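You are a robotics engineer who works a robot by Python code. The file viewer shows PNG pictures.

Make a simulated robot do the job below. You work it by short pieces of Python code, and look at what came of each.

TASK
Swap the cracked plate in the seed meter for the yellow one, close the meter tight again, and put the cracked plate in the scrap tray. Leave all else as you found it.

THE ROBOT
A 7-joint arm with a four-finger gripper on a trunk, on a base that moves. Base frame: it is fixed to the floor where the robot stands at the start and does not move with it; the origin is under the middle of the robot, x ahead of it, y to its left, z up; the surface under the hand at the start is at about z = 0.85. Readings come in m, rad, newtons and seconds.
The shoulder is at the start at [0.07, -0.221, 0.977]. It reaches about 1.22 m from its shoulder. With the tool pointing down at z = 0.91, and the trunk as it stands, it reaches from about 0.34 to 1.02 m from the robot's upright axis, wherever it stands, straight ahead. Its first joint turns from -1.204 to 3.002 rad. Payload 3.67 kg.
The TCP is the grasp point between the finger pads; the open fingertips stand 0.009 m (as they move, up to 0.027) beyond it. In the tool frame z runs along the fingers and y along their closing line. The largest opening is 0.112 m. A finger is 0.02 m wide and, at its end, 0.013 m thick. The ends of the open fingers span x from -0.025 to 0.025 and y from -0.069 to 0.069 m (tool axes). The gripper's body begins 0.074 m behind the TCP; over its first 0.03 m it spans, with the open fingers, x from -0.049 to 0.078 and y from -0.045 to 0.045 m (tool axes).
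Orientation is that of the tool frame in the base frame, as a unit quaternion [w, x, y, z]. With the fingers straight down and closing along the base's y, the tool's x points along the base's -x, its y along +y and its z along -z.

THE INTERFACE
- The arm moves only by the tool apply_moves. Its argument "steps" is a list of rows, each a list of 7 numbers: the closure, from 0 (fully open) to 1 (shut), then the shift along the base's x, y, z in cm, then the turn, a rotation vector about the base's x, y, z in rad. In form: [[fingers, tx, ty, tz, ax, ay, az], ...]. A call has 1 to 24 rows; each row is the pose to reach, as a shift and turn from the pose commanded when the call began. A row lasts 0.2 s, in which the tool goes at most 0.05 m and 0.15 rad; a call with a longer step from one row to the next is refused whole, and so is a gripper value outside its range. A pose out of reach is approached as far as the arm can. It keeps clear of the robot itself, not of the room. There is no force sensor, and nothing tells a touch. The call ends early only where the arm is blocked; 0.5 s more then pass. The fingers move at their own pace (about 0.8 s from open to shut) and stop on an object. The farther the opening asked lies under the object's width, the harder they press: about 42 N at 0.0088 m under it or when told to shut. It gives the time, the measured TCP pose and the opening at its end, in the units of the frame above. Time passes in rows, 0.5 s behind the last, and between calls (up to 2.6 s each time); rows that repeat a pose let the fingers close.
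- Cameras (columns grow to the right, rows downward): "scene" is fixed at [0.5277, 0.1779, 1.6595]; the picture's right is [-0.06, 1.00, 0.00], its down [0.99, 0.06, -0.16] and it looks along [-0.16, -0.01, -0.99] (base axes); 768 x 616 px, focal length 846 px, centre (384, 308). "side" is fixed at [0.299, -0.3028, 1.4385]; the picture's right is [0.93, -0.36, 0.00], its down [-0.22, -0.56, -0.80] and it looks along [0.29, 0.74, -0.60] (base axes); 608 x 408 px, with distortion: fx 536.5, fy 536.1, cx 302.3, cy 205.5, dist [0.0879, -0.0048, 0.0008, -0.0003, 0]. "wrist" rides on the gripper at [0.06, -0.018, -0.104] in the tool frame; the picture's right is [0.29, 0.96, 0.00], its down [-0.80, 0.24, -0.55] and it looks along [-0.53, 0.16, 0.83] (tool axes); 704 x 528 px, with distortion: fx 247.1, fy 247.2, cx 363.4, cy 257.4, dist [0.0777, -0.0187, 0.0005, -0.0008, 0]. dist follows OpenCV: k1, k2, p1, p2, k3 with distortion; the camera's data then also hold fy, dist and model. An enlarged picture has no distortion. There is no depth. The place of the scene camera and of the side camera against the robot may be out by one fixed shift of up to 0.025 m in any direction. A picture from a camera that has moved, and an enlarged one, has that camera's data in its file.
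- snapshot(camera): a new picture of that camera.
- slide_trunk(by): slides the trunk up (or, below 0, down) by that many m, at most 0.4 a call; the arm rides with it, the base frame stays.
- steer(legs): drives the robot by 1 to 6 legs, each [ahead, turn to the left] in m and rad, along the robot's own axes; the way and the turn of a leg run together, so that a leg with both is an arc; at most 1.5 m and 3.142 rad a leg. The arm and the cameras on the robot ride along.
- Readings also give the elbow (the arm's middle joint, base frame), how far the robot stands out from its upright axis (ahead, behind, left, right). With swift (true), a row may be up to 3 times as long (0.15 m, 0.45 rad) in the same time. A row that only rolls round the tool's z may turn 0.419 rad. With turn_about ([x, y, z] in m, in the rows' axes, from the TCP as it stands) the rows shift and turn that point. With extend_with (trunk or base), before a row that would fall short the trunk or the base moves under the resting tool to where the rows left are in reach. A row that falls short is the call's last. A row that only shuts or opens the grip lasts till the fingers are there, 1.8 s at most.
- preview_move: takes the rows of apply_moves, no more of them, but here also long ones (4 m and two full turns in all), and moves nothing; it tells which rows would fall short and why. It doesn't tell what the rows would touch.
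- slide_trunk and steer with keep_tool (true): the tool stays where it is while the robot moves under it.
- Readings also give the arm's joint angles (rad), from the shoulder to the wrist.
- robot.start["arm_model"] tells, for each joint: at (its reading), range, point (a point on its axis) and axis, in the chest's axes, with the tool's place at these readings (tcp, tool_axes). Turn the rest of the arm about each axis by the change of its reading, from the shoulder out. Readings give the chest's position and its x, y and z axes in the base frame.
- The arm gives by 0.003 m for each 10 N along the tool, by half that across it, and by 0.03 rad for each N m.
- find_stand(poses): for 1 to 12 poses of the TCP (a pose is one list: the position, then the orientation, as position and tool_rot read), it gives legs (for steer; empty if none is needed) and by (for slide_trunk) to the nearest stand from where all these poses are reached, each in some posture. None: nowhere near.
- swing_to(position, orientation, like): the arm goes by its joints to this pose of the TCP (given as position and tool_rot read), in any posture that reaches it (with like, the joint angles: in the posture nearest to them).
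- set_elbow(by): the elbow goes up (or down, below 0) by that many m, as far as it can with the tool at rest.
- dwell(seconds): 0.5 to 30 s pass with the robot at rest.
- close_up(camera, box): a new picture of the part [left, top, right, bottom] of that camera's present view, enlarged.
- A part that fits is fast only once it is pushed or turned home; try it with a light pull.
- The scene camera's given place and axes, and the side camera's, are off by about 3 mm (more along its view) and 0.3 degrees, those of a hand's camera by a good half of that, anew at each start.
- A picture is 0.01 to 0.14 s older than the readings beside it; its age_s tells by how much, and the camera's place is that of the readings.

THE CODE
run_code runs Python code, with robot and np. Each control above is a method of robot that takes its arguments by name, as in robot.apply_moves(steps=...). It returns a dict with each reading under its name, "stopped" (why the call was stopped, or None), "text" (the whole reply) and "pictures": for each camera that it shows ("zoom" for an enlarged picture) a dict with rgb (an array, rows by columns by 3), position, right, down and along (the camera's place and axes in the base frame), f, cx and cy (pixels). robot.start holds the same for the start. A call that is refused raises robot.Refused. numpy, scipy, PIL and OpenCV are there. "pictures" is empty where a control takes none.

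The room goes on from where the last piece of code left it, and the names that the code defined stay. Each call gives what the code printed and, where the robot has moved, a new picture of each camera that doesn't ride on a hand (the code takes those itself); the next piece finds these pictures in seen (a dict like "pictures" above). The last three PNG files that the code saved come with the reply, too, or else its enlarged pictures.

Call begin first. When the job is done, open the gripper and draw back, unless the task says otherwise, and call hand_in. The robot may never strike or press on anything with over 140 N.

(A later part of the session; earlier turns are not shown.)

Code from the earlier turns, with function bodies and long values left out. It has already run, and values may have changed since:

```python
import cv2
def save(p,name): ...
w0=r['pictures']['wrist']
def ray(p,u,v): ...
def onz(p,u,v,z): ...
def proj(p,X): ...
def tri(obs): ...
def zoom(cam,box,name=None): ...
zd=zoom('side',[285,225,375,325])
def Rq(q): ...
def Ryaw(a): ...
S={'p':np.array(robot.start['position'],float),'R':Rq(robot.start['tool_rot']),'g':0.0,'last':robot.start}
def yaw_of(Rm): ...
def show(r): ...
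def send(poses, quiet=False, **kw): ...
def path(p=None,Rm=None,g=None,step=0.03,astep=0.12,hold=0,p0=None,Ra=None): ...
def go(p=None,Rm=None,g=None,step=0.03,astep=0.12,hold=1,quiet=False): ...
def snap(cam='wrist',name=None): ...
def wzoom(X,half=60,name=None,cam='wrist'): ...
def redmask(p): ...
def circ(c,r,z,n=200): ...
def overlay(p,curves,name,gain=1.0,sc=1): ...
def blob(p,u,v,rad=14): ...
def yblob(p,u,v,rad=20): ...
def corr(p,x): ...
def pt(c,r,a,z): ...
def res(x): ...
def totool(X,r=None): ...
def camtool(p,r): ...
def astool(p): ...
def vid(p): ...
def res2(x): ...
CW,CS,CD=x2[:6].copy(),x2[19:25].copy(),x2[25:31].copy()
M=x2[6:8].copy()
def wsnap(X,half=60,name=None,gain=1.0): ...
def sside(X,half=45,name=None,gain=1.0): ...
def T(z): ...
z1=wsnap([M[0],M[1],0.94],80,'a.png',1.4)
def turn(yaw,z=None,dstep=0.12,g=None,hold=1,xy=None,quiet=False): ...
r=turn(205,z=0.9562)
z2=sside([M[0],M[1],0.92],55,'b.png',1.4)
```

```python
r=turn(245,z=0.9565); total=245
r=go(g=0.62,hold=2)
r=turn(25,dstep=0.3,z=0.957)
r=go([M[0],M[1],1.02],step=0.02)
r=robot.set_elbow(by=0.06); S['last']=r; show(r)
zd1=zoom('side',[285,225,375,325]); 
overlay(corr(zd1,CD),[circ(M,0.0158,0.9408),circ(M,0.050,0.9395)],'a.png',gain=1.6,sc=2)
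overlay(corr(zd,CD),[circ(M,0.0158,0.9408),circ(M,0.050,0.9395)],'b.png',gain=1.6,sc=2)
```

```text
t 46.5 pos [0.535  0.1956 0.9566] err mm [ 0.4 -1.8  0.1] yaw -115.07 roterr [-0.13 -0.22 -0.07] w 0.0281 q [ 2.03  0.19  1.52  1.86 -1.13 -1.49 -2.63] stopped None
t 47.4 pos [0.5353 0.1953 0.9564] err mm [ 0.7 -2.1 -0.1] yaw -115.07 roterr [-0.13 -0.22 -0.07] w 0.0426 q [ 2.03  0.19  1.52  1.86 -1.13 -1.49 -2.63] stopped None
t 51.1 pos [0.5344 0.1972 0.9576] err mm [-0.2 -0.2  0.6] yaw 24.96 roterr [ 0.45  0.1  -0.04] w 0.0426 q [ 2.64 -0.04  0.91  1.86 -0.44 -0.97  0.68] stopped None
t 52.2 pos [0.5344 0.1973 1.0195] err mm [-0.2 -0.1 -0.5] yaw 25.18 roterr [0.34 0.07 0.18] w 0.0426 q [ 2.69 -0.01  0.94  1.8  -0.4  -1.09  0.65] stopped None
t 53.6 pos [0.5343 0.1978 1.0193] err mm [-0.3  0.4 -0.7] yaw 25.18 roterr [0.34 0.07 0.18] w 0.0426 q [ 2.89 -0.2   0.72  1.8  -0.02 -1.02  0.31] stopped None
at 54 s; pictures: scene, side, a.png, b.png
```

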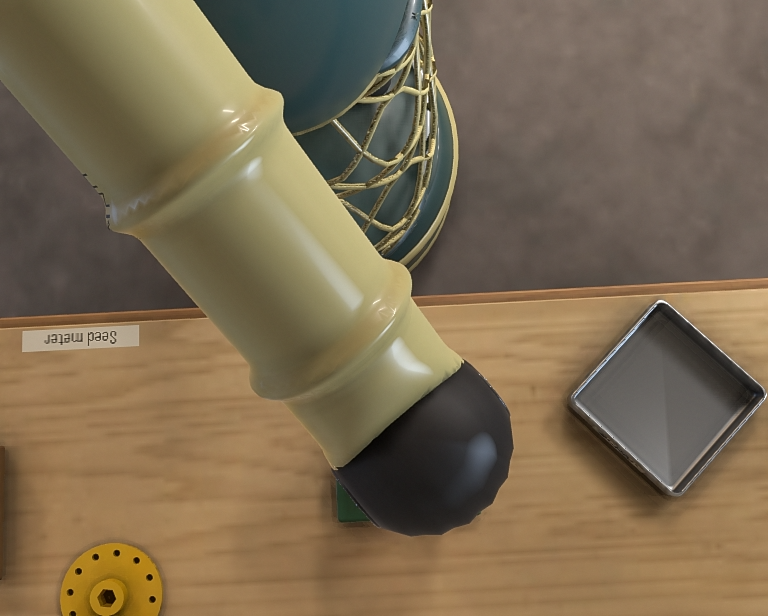

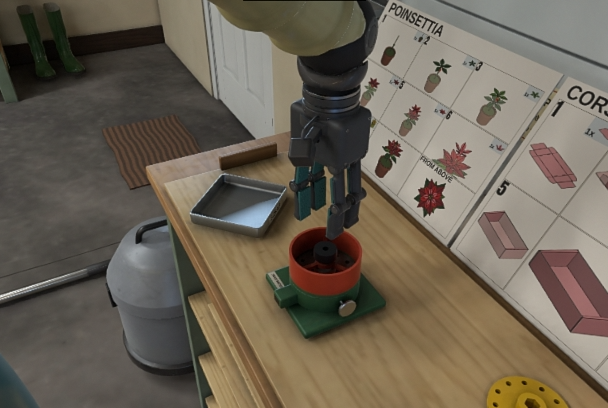

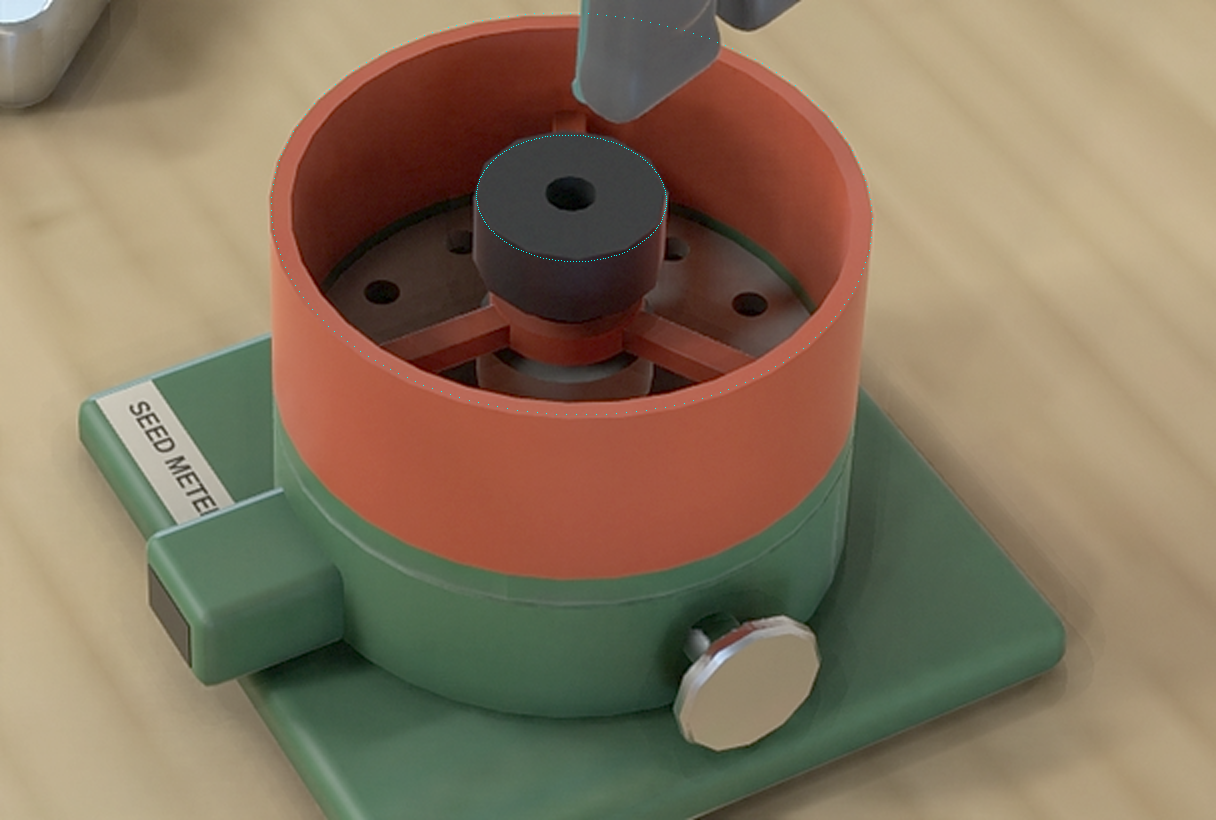

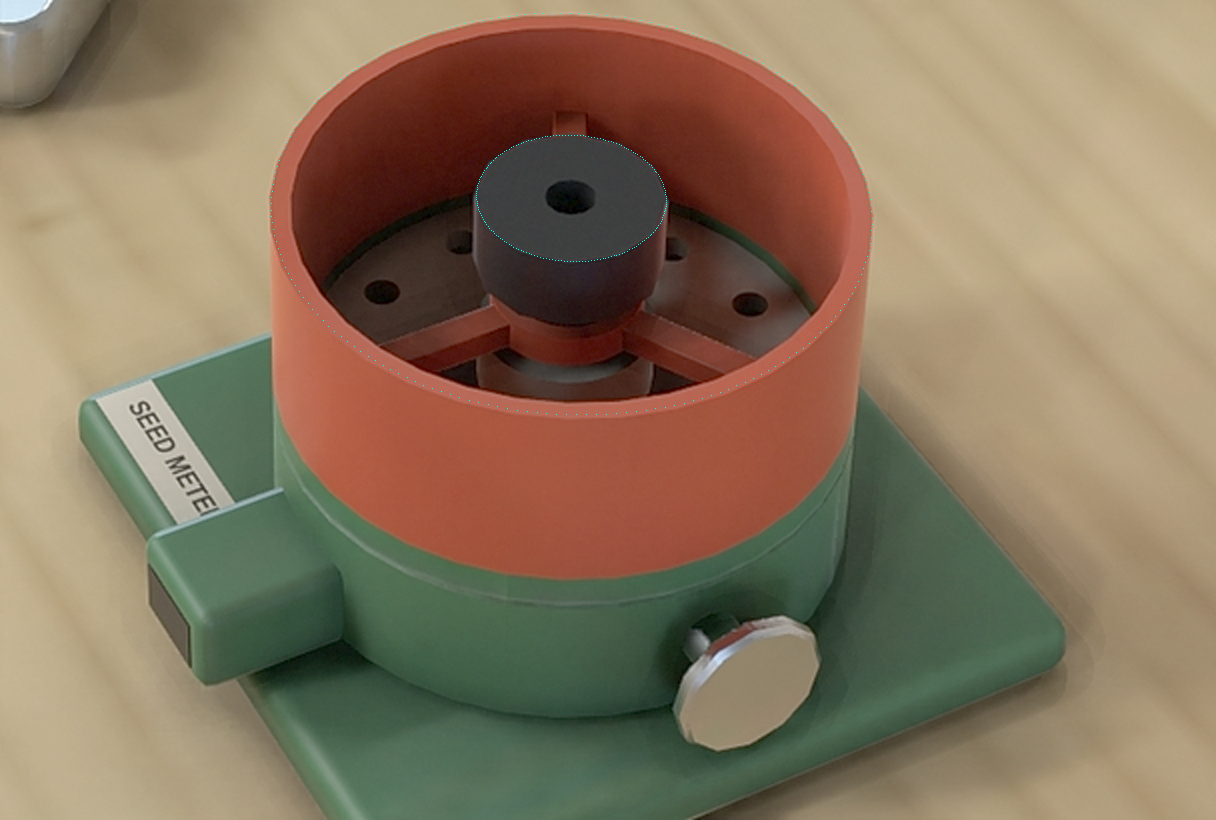

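```python
def knob_rise(z,ref=None):
    ref=ref or zd
    a=cv2.GaussianBlur(ref['rgb'].astype(np.float32).mean(2),(0,0),1); b=cv2.GaussianBlur(z['rgb'].astype(np.float32).mean(2),(0,0),1)
    t=a[84:113,266:307]; s=cv2.matchTemplate(b[40:125,256:317],t,cv2.TM_CCOEFF_NORMED); j,i=np.unravel_index(s.argmax(),s.shape)
    def sub(l,c,r): return 0.5*(l-r)/(l-2*c+r)
    dv=40+j+sub(*s[j-1:j+2,i])-84; du=256+i+sub(*s[j,i-1:i+2])-266
    c=corr(zd,CD); k=(proj(c,[M[0],M[1],0.9418])-proj(c,[M[0],M[1],0.9408]))[0]
    return dv/k[1],du,s.max()
print(knob_rise(zd1))
PITCH=0.00125; ZG=0.9555
def zk(): return ZG+total/360*PITCH
turn(-60,dstep=0.3)
go([M[0],M[1],0.975],step=0.02,hold=0,quiet=True); go([M[0],M[1],zk()],step=0.008,hold=1)
go(g=1.0,hold=2)
total+=300; r=turn(240,z=zk(),dstep=0.14)
za=zoom('side',[285,195,375,295],'a.png')
go(S['p']+[0,0,0.003],step=0.001,hold=2)
zb=zoom('side',[285,195,375,295],'b.png')
```

```text
(np.float64(0.7706031889331258), np.float64(0.0595862977206707), np.float32(0.99687946))
t 54.9 pos [0.5358 0.1971 1.0203] err mm [ 1.2 -0.3  0.3] yaw -60.1 roterr [ 0.   0.  -0.1] w 0.0426 q [ 2.79 -0.09  0.83  1.8  -0.23 -1.05  1.98] stopped None
t 57.0 pos [0.5344 0.1968 0.9567] err mm [-0.2 -0.6  0.3] yaw -59.85 roterr [-0.04  0.16  0.16] w 0.0426 q [ 2.74 -0.13  0.81  1.86 -0.26 -0.93  2.  ] stopped None
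t 58.0 pos [0.5347 0.1972 0.9568] err mm [ 0.1 -0.2  0.4] yaw -59.9 roterr [0.  0.  0.1] w 0.0283 q [ 2.74 -0.13  0.81  1.86 -0.26 -0.92  2.  ] stopped None
t 66.5 pos [0.5341 0.1973 0.9571] err mm [-0.5 -0.1 -0.3] yaw -119.9 roterr [0.04 0.16 0.1 ] w 0.0283 q [ 1.93  0.19  1.62  1.86 -1.2  -1.59 -2.51] stopped None
t 67.5 pos [0.5341 0.1974 0.9571] err mm [-0.5  0.  -3.3] yaw -119.9 roterr [-0.02  0.26  0.1 ] w 0.0283 q [ 1.92  0.19  1.63  1.86 -1.2  -1.6  -2.51] stopped None
at 68 s; pictures: scene, side, a.png, b.png
```

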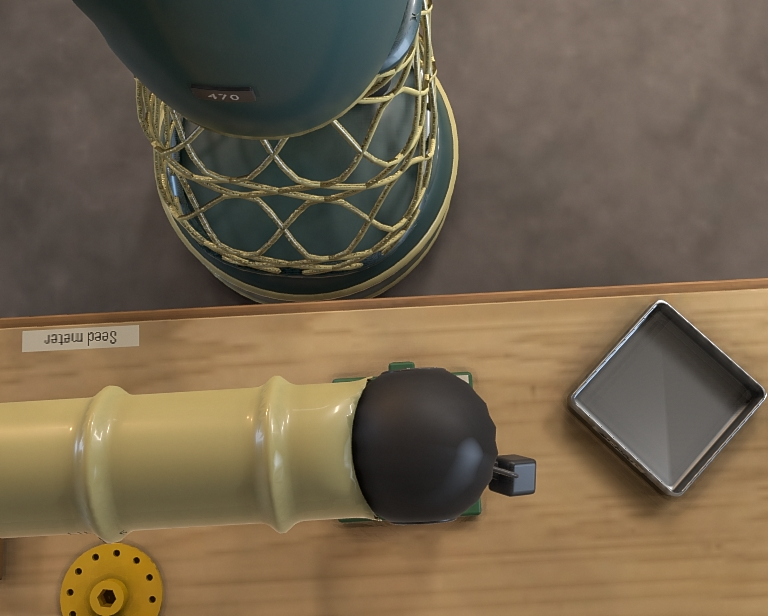

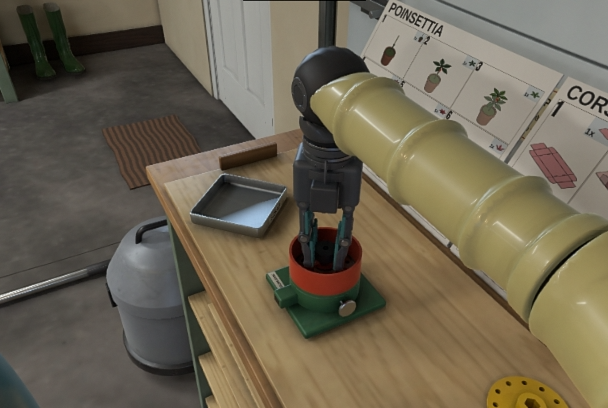

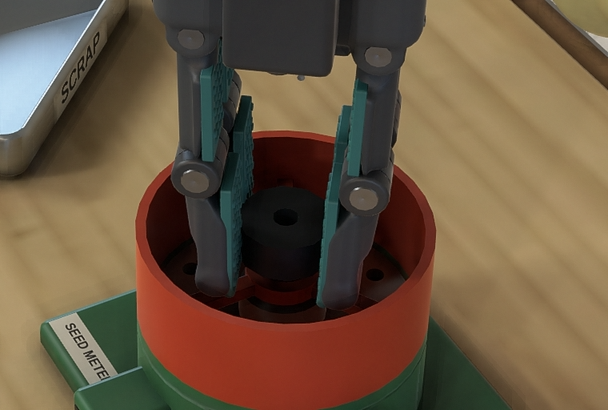

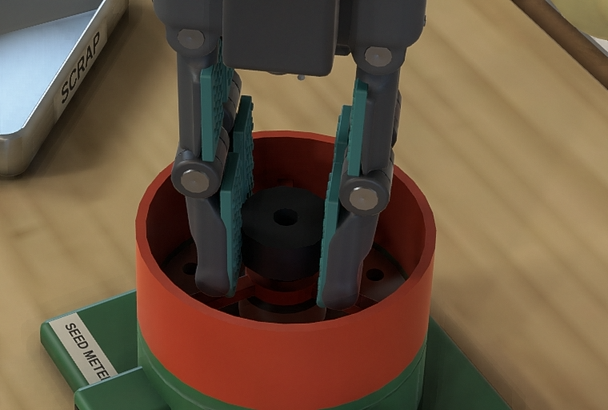

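```python
def stroke_out():
    global total
    go([M[0],M[1],zk()],step=0.002,hold=0,quiet=True)
    go(g=0.62,hold=1,quiet=True)
    r=turn(-60,dstep=0.35,quiet=True)
    if r['stopped']: return None
    go(g=1.0,hold=2,quiet=True)
    total+=300; r=turn(240,z=zk(),dstep=0.14,quiet=True)
    if r['stopped']: return None
    k=knob_rise(zoom('side',[285,225,375,325]))
    r2=go(S['p']+[0,0,0.003],step=0.001,hold=2,quiet=True)
    z=zoom('side',[285,225,375,325],'b.png'); k2=knob_rise(z)
    print(total,'rise',np.round(k,2),'pulled',np.round(k2,2),'z',r['position'],r2['position'][2],'w',r['width'],'elbow',r['elbow'])
    return k2[0]-k[0]
print(total,knob_rise(zoom('side',[285,225,375,325])))
for i in range(3):
    d=stroke_out()
    if d is None or d>1.2: break
```

```text
545 (np.float64(1.8187786296514232), np.float64(0.41402602195739746), np.float32(0.9702298))
845 rise [2.64 0.77 0.98] pulled [2.65 0.91 0.98] z [0.5346, 0.1965, 0.9598] 0.9598 w 0.0296 elbow [0.5534, -0.2844, 1.154]
1145 rise [3.67 1.2  0.97] pulled [3.71 1.2  0.97] z [0.5352, 0.1968, 0.9605] 0.9605 w 0.0287 elbow [0.5602, -0.2842, 1.1519]
1445 rise [4.7  1.04 0.97] pulled [4.72 0.85 0.97] z [0.5352, 0.1969, 0.9599] 0.9599 w 0.0278 elbow [0.5612, -0.2847, 1.1503]
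at 116 s; pictures: scene, side, b.png
```

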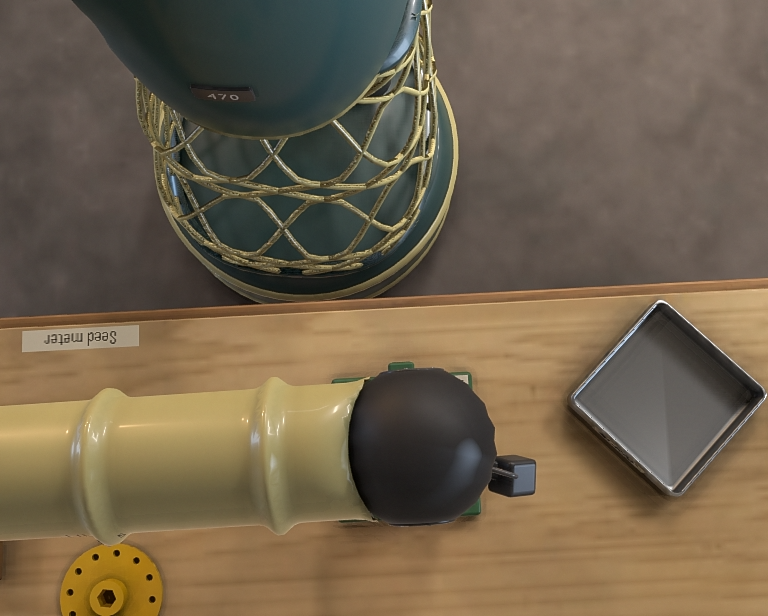

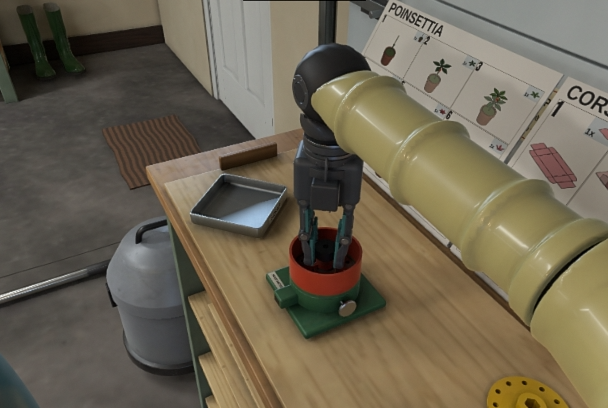

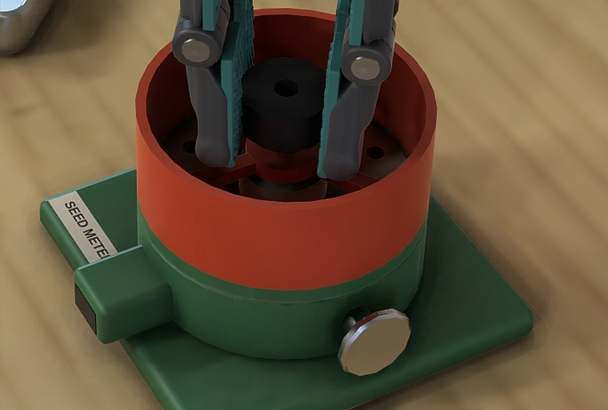

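```python
for i in range(4):
    d=stroke_out()
    if d is None or d>1.2: break
```

```text
1745 rise [5.66 2.16 0.97] pulled [9.   2.34 0.97] z [0.5368, 0.1978, 0.9613] 0.9639 w 0.0286 elbow [0.5594, -0.2842, 1.1479]
at 132 s; pictures: scene, side, b.png
```

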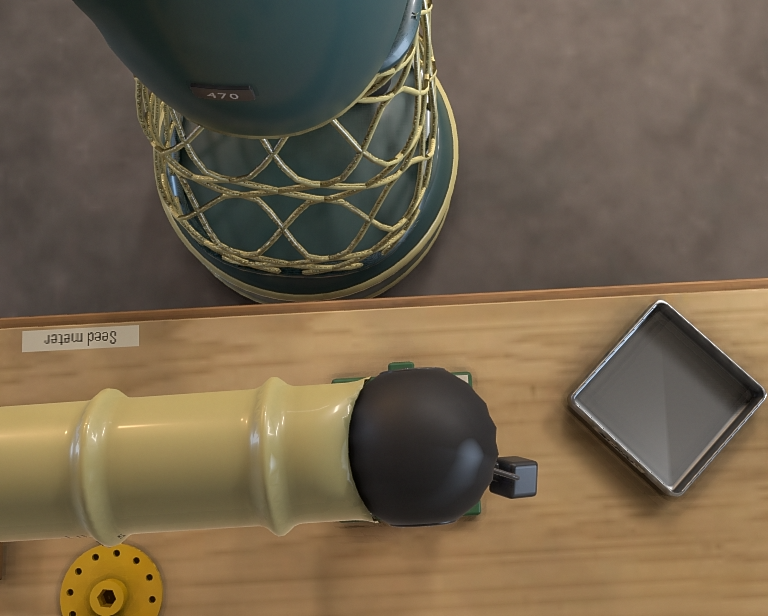

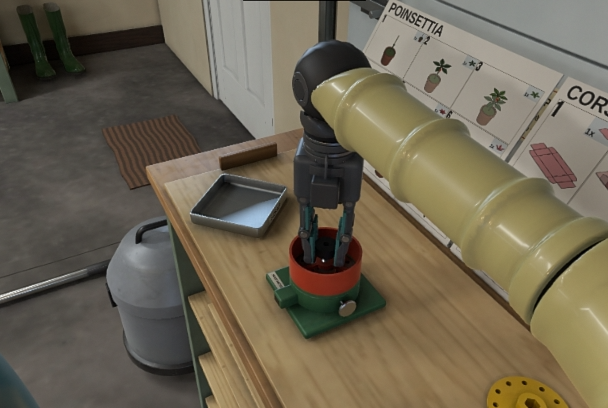

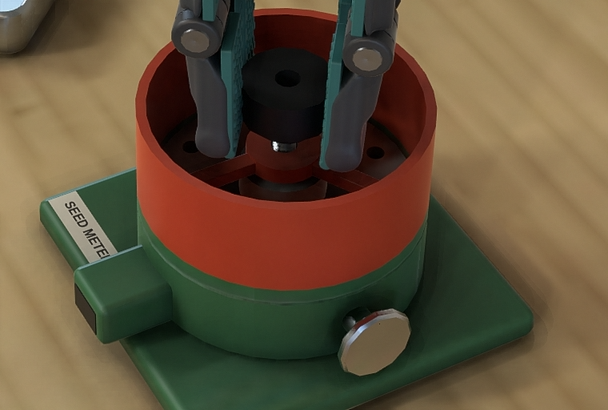

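```python
go([M[0],M[1],0.985],step=0.005,hold=1)
za=zoom('side',[285,205,375,305],'a.png')
go([M[0],M[1],1.03],step=0.02,hold=1)
turn(0,dstep=0.3)
go([0.66,0.08,1.0],hold=1)
r=robot.set_elbow(by=0.1); S['last']=r; show(r)
zs1=zoom('scene',[365,405,450,490],'b.png'); zk1=wsnap(S['p']-[0,0,0.02],60,'c.png',1.5)
```

```text
t 133.5 pos [0.5332 0.197  0.9874] err mm [-1.4 -0.4  2.4] yaw -120.25 roterr [ 0.1   0.06 -0.25] w 0.0286 q [ 1.92  0.18  1.68  1.84 -1.19 -1.64 -2.5 ] stopped None
t 134.5 pos [0.534  0.1969 1.03  ] err mm [-0.6 -0.5  0. ] yaw -120.25 roterr [ 0.14  0.21 -0.25] w 0.0286 q [ 1.96  0.18  1.73  1.79 -1.15 -1.69 -2.52] stopped None
t 138.3 pos [0.5345 0.1977 1.0305] err mm [-0.1  0.3  0.5] yaw 0.11 roterr [0.23 0.   0.11] w 0.0286 q [ 2.62  0.04  1.03  1.79 -0.51 -1.15  1.18] stopped None
t 140.1 pos [0.6601 0.0774 0.9983] err mm [ 0.1 -2.6 -1.7] yaw 0.23 roterr [0.23 0.   0.23] w 0.0286 q [ 2.51  0.18  0.87  1.73 -0.63 -1.17  0.98] stopped None
t 141.5 pos [0.6599 0.0774 0.9983] err mm [-0.1 -2.6 -1.7] yaw 0.23 roterr [0.23 0.   0.23] w 0.0286 q [ 2.72 -0.05  0.56  1.73 -0.21 -1.03  0.64] stopped None
at 142 s; pictures: scene, side, a.png, b.png, c.png
```

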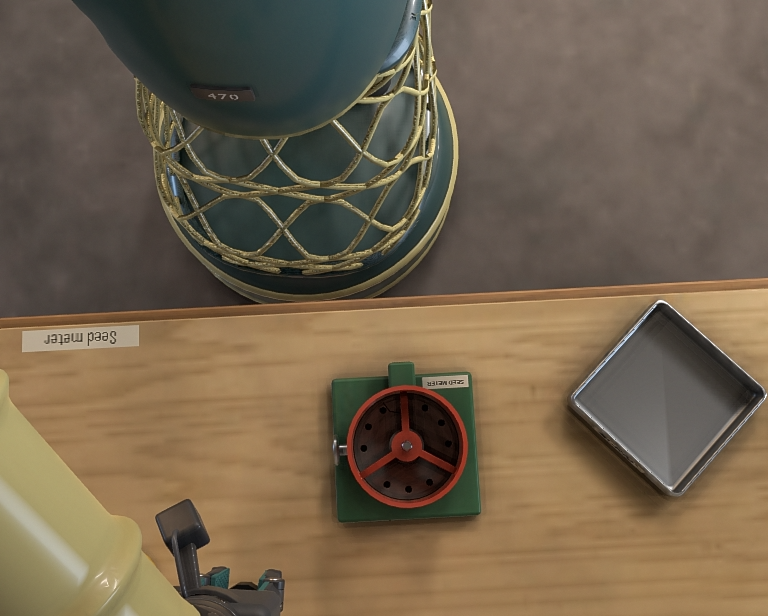

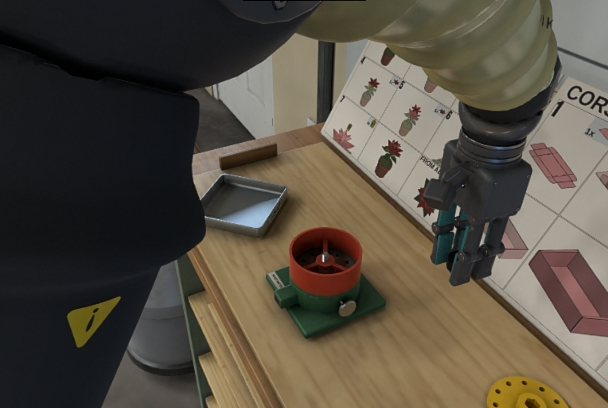

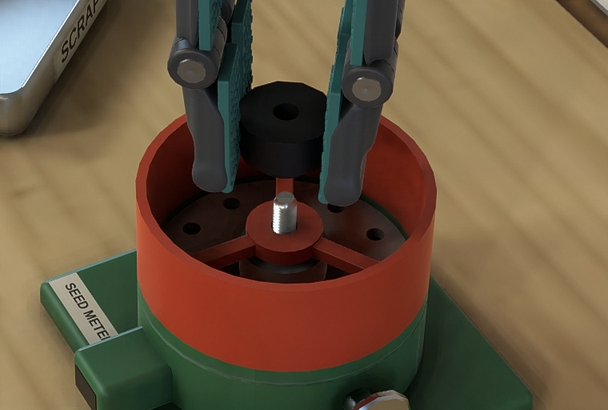

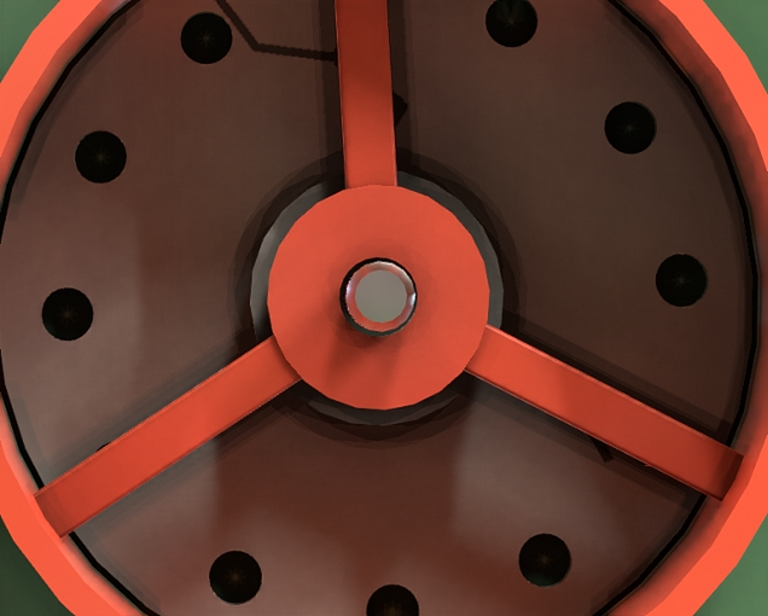

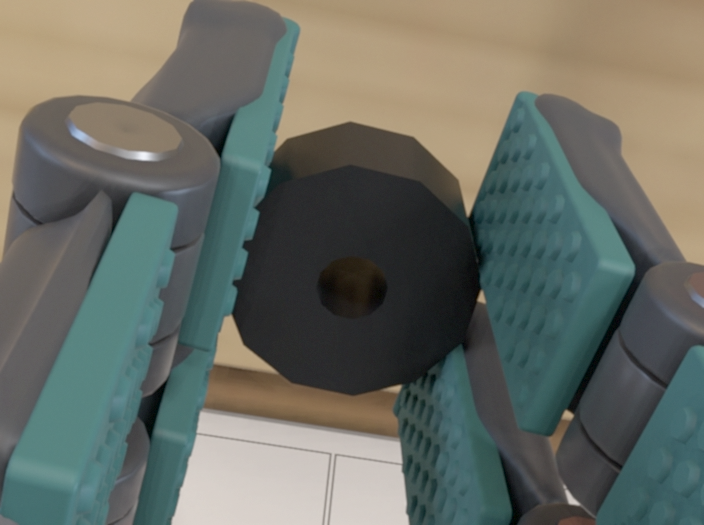

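```python
KP=np.array([0.66,0.08])
def shift(a,b,box):
    A=cv2.GaussianBlur(a['rgb'].astype(np.float32).mean(2),(0,0),1); B=cv2.GaussianBlur(b['rgb'].astype(np.float32).mean(2),(0,0),1)
    l,t,r_,bt=box; s=cv2.matchTemplate(B,A[t:bt,l:r_],cv2.TM_CCOEFF_NORMED); j,i=np.unravel_index(s.argmax(),s.shape)
    sub=lambda l,c,r:0.5*(l-r)/(l-2*c+r)
    try: return i+sub(*s[j,i-1:i+2])-l,j+sub(*s[j-1:j+2,i])-t,s.max()
    except Exception: return i-l,j-t,s.max()
go([*KP,0.91],step=0.02,hold=0,quiet=True)
go([*KP,0.894],step=0.005,hold=2)
for z in [0.891,0.888,0.886,0.884]:
    r=go([*KP,z],step=0.001,hold=2)
    if r['position'][2]-z>0.0035: break
za=sside([*KP,0.875],35,'a.png',1.3)
```

```text
t 144.2 pos [0.6606 0.0791 0.894 ] err mm [ 0.6 -0.9  0. ] yaw 0.23 roterr [0.23 0.   0.23] w 0.0286 q [ 2.62 -0.1   0.52  1.81 -0.22 -0.84  0.65] stopped None
t 145.3 pos [0.6612 0.0797 0.8924] err mm [ 1.2 -0.3  1.4] yaw 0.23 roterr [0.23 0.   0.23] w 0.0286 q [ 2.62 -0.11  0.52  1.81 -0.22 -0.84  0.65] stopped None
t 146.4 pos [0.6612 0.0797 0.8924] err mm [ 1.2 -0.3  4.4] yaw 0.23 roterr [0.23 0.   0.23] w 0.0286 q [ 2.62 -0.11  0.52  1.81 -0.22 -0.84  0.65] stopped None
at 146 s; pictures: scene, side, a.png
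```

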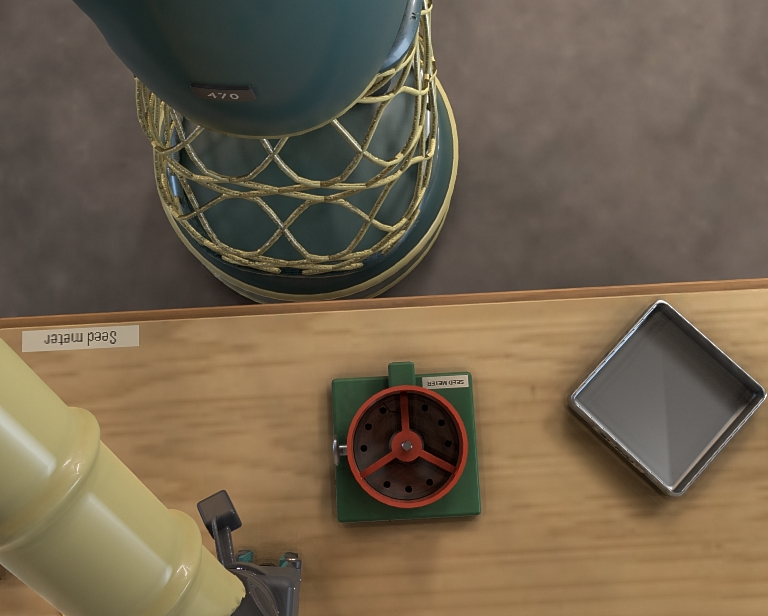

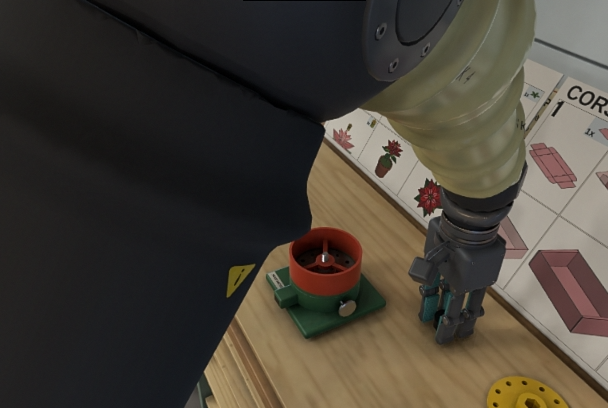

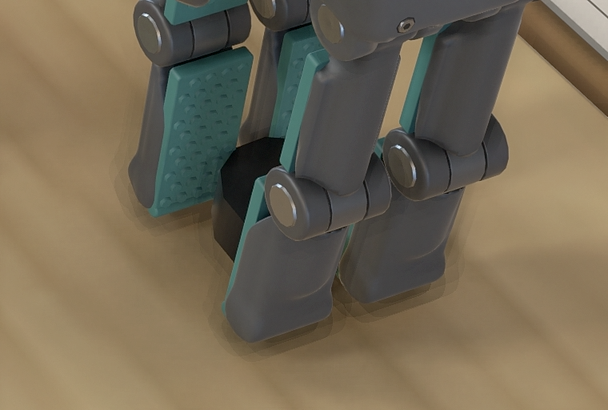

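```python
zd2=zoom('side',[300,235,352,285]); c=corr(zd2,CD)
overlay(c,[circ(M,0.013,0.9215),circ(M,0.003,0.935)],'a.png',gain=1.5,sc=2)
print(proj(c,[[M[0],M[1],z] for z in (0.915,0.92,0.925,0.93,0.935)])*2)
zk2=wsnap(S['p']-[0,0,0.02],60,'c.png',1.5)
```

```text
[[589.8578 453.2275]
 [591.5457 410.0599]
 [593.2474 366.5429]
 [594.9628 322.6722]
 [596.6922 278.4436]]
at 146 s; pictures: a.png, c.png
```

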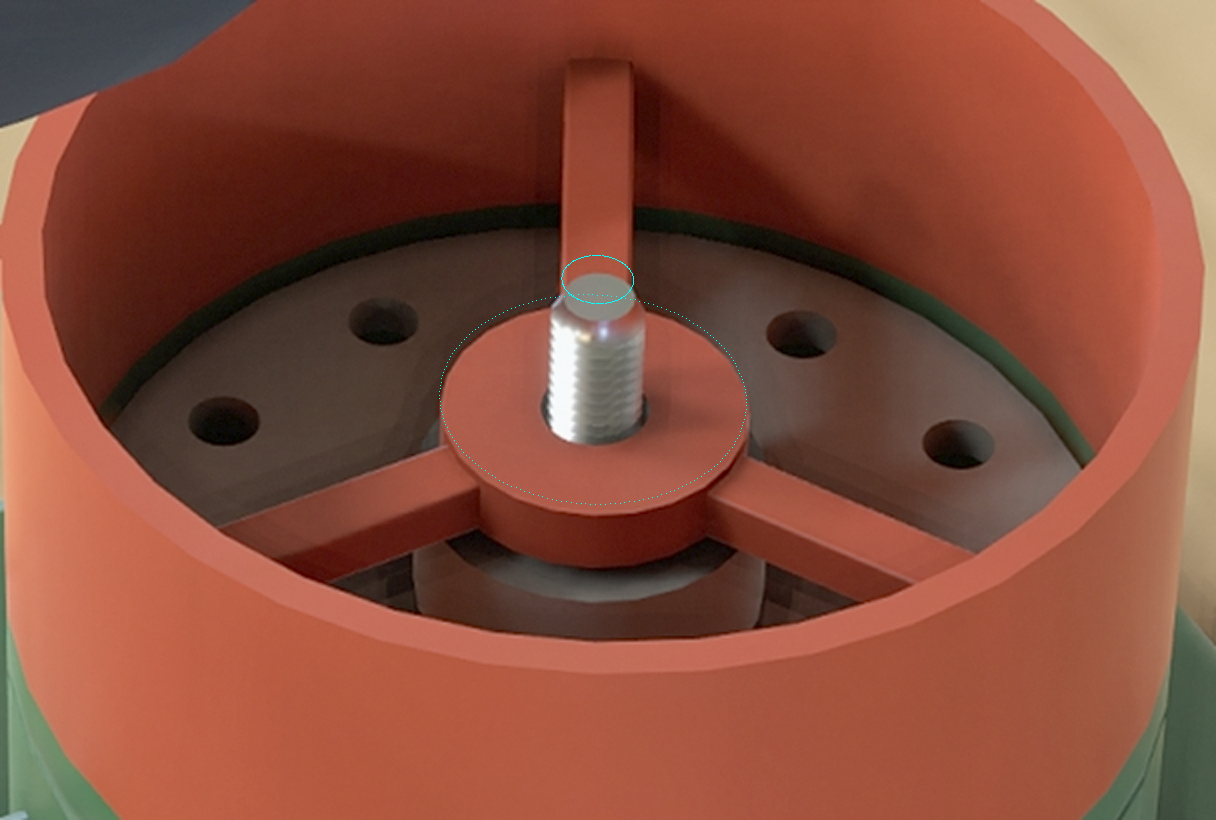

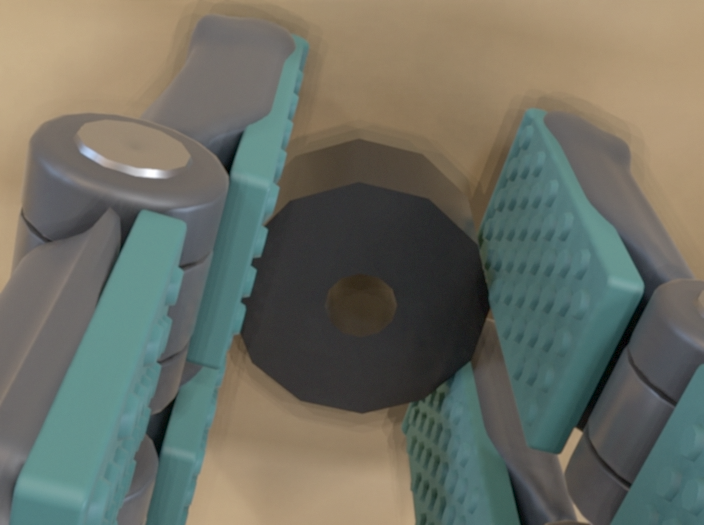

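```python
go([*KP,0.8915],step=0.002,hold=1)
go(g=0.6,hold=2)
zk3=wsnap([*KP,0.877],60,'a.png',1.5)
go([*KP,0.93],step=0.01,hold=0,quiet=True); go([*KP,1.0],hold=0,quiet=True)
go([M[0],M[1],1.0],g=0.0,hold=3)
z1=wsnap([M[0],M[1],0.93],100,'b.png',1.3)
zk4=zoom('scene',[225,540,315,612],'c.png')
```

```text
t 147.1 pos [0.6613 0.0797 0.8924] err mm [ 1.3 -0.3  0.9] yaw 0.23 roterr [0.23 0.11 0.23] w 0.0286 q [ 2.62 -0.11  0.52  1.81 -0.22 -0.84  0.65] stopped None
t 148.1 pos [0.6614 0.0795 0.8923] err mm [ 1.4 -0.5  0.8] yaw 0.23 roterr [0.23 0.11 0.23] w 0.0445 q [ 2.62 -0.11  0.52  1.81 -0.22 -0.84  0.65] stopped None
t 152.2 pos [0.5343 0.1983 0.9988] err mm [-0.3  0.9 -1.2] yaw 0.11 roterr [-0.23  0.11  0.11] w 0.112 q [ 2.78 -0.11  0.83  1.82 -0.24 -1.01  0.94] stopped None
at 152 s; pictures: scene, side, a.png, b.png, c.png
```

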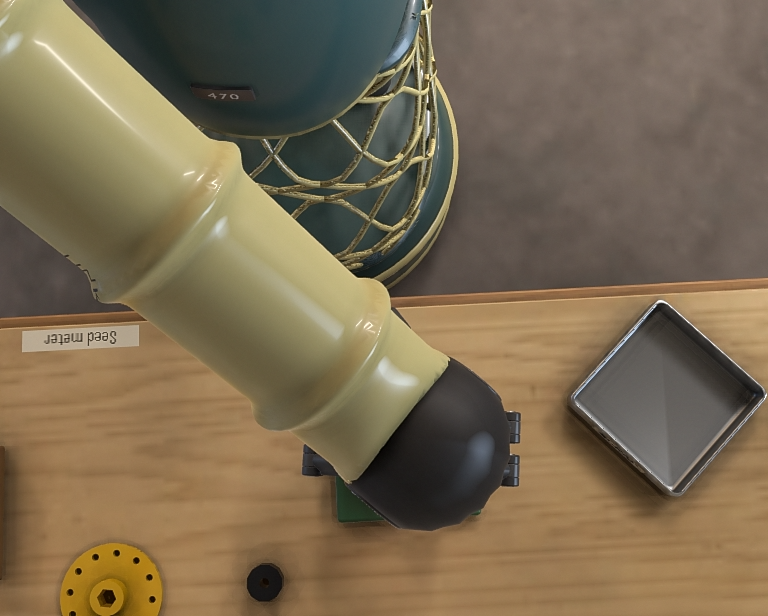

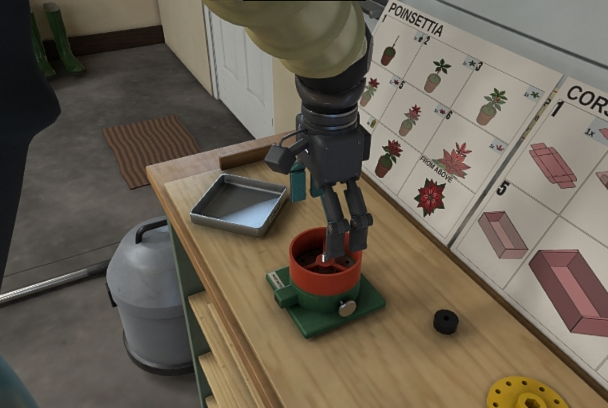

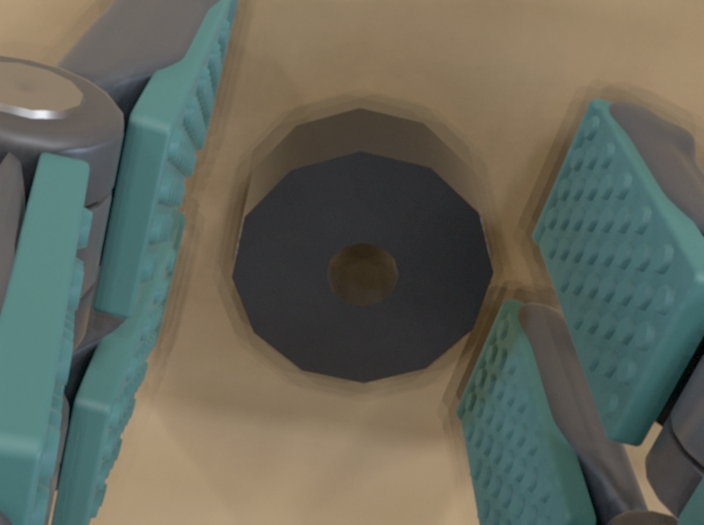

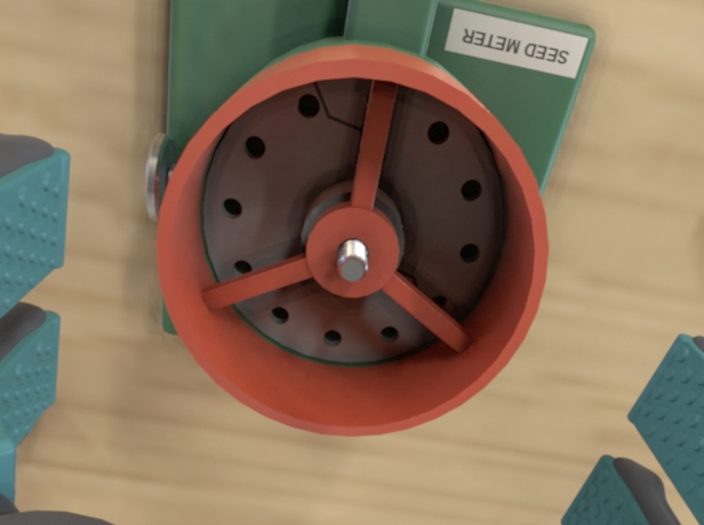

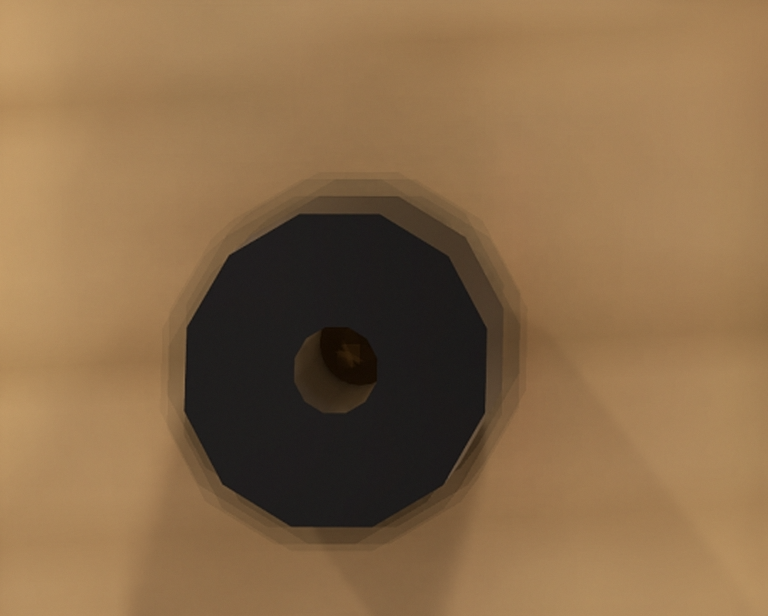

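```python
print('stud top in tool',onz(T(z1),351,268,0.9988-0.933),onz(z1,351,268,0.933))
go([M[0],M[1],0.96],step=0.015,hold=1)
go([M[0],M[1],0.930],step=0.006,hold=2)
z1=wsnap([M[0],M[1],0.93],140,'a.png',1.3); z2=sside([M[0],M[1],0.92],55,'b.png',1.3)
```

```text
stud top in tool [-0.0019 -0.0008  0.0658] [0.5356 0.1959 0.933 ]
t 153.3 pos [0.536  0.1969 0.9583] err mm [ 1.4 -0.5 -1.7] yaw 0.11 roterr [-0.11  0.11  0.11] w 0.112 q [ 2.74 -0.13  0.81  1.86 -0.26 -0.93  0.95] stopped None
t 154.8 pos [0.5347 0.1964 0.9308] err mm [ 0.1 -1.   0.8] yaw 0.11 roterr [-0.23  0.11  0.11] w 0.112 q [ 2.72 -0.15  0.8   1.88 -0.26 -0.88  0.96] stopped None
at 155 s; pictures: scene, side, a.png, b.png
```

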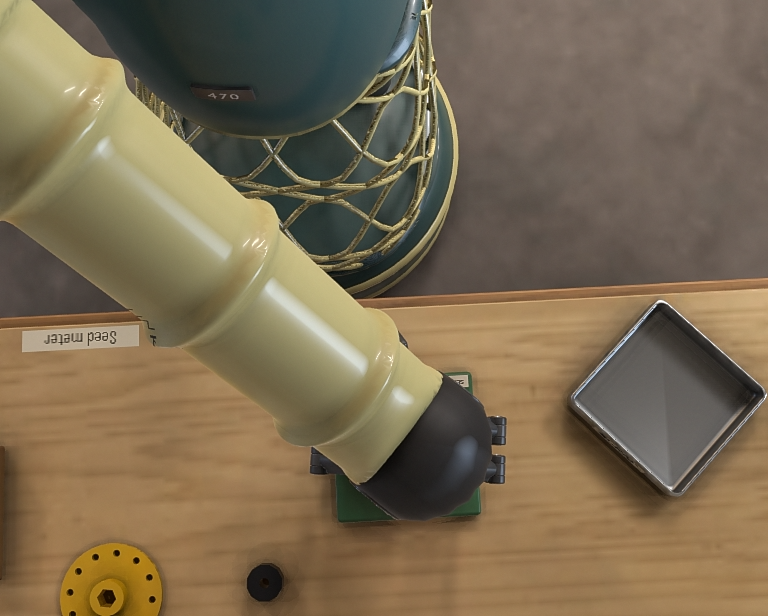

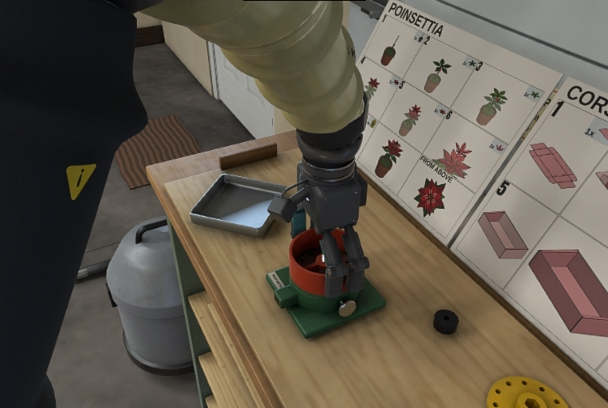

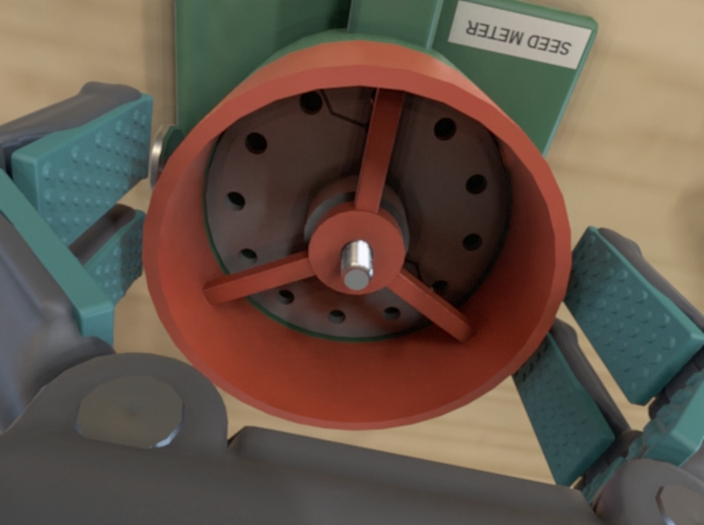

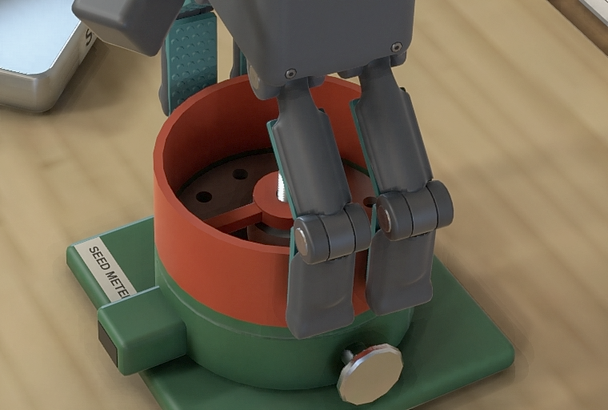

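```python
print('stud top in tool',onz(T(z1),356,279,0.9305-0.933))
go(g=0.2,hold=3)
zr0=zoom('wrist',[200,110,520,350],'a.png'); rr0=S['last']; zrs0=zoom('side',[270,205,390,335])
go([M[0],M[1],0.934],step=0.001,hold=2)
z2=zoom('side',[270,205,390,335],'b.png')
```

```text
stud top in tool [-0.0025  0.0002 -0.0025]
t 156.0 pos [0.5349 0.1965 0.9311] err mm [ 0.3 -0.9  1.1] yaw 0.11 roterr [-0.23  0.11  0.11] w 0.0992 q [ 2.72 -0.15  0.8   1.88 -0.26 -0.88  0.96] stopped None
t 157.3 pos [0.5344 0.1982 0.9328] err mm [-0.2  0.8 -1.2] yaw 0.11 roterr [-0.23  0.11  0.11] w 0.0992 q [ 2.72 -0.15  0.8   1.88 -0.26 -0.89  0.96] stopped None
at 157 s; pictures: scene, side, a.png, b.png
```

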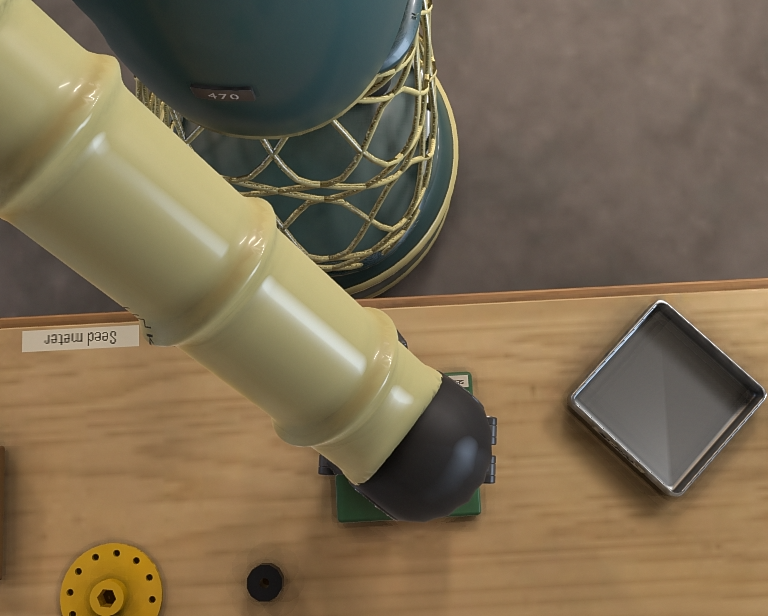

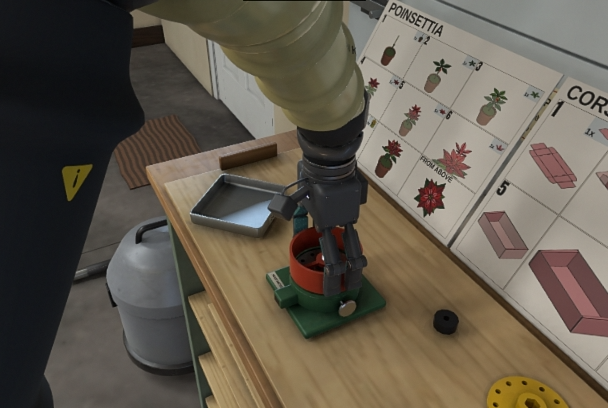

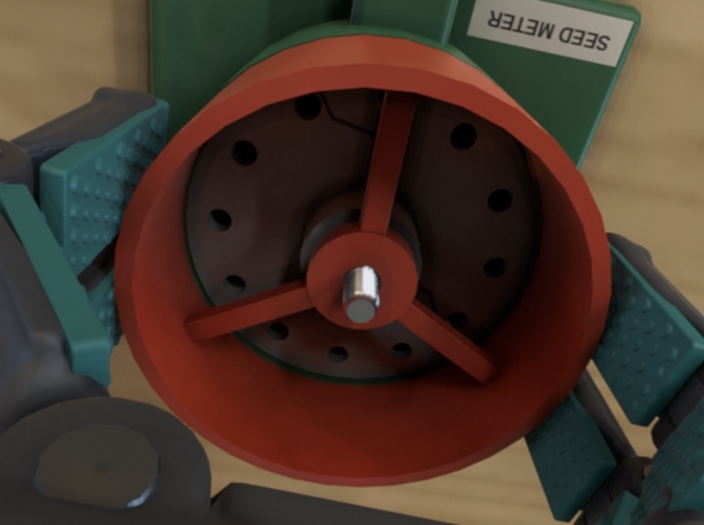

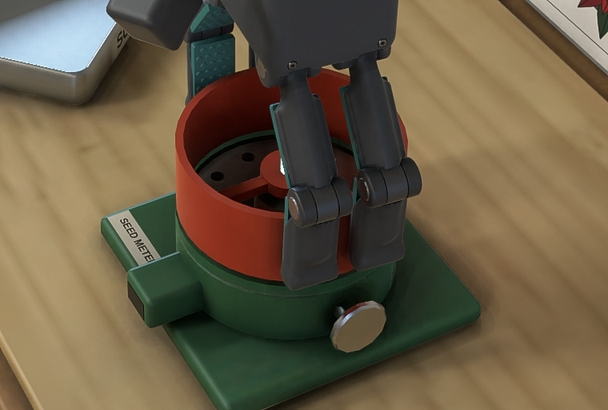

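```python
go([M[0],M[1],0.952],step=0.003,hold=2)
zr1=zoom('wrist',[200,110,520,350],'a.png'); rr1=S['last']; zrs1=zoom('side',[270,205,390,335])
go([M[0],M[1],1.0],step=0.01,hold=1)
RP=np.array([0.52,0.01])
go([*RP,1.0],step=0.025,hold=1)
zs2=zoom('scene',[365,405,450,490],'b.png'); zd3=zoom('side',[300,235,352,285],'c.png')
```

```text
t 159.0 pos [0.5347 0.1973 0.9521] err mm [ 0.1 -0.1  0.1] yaw 0.11 roterr [-0.11  0.11  0.11] w 0.0992 q [ 2.74 -0.14  0.81  1.86 -0.25 -0.92  0.95] stopped None
t 160.4 pos [0.5362 0.1955 1.0002] err mm [ 1.6 -1.9  0.2] yaw 0.11 roterr [-0.11  0.11  0.11] w 0.0992 q [ 2.77 -0.1   0.83  1.82 -0.24 -1.01  0.94] stopped None
t 162.6 pos [0.52   0.0102 0.9992] err mm [ 0.   0.2 -0.8] yaw 0.11 roterr [-0.23  0.11  0.11] w 0.0992 q [ 2.82  0.24  0.73  2.1  -0.47 -1.    0.94] stopped None
at 163 s; pictures: scene, side, a.png, b.png, c.png
```

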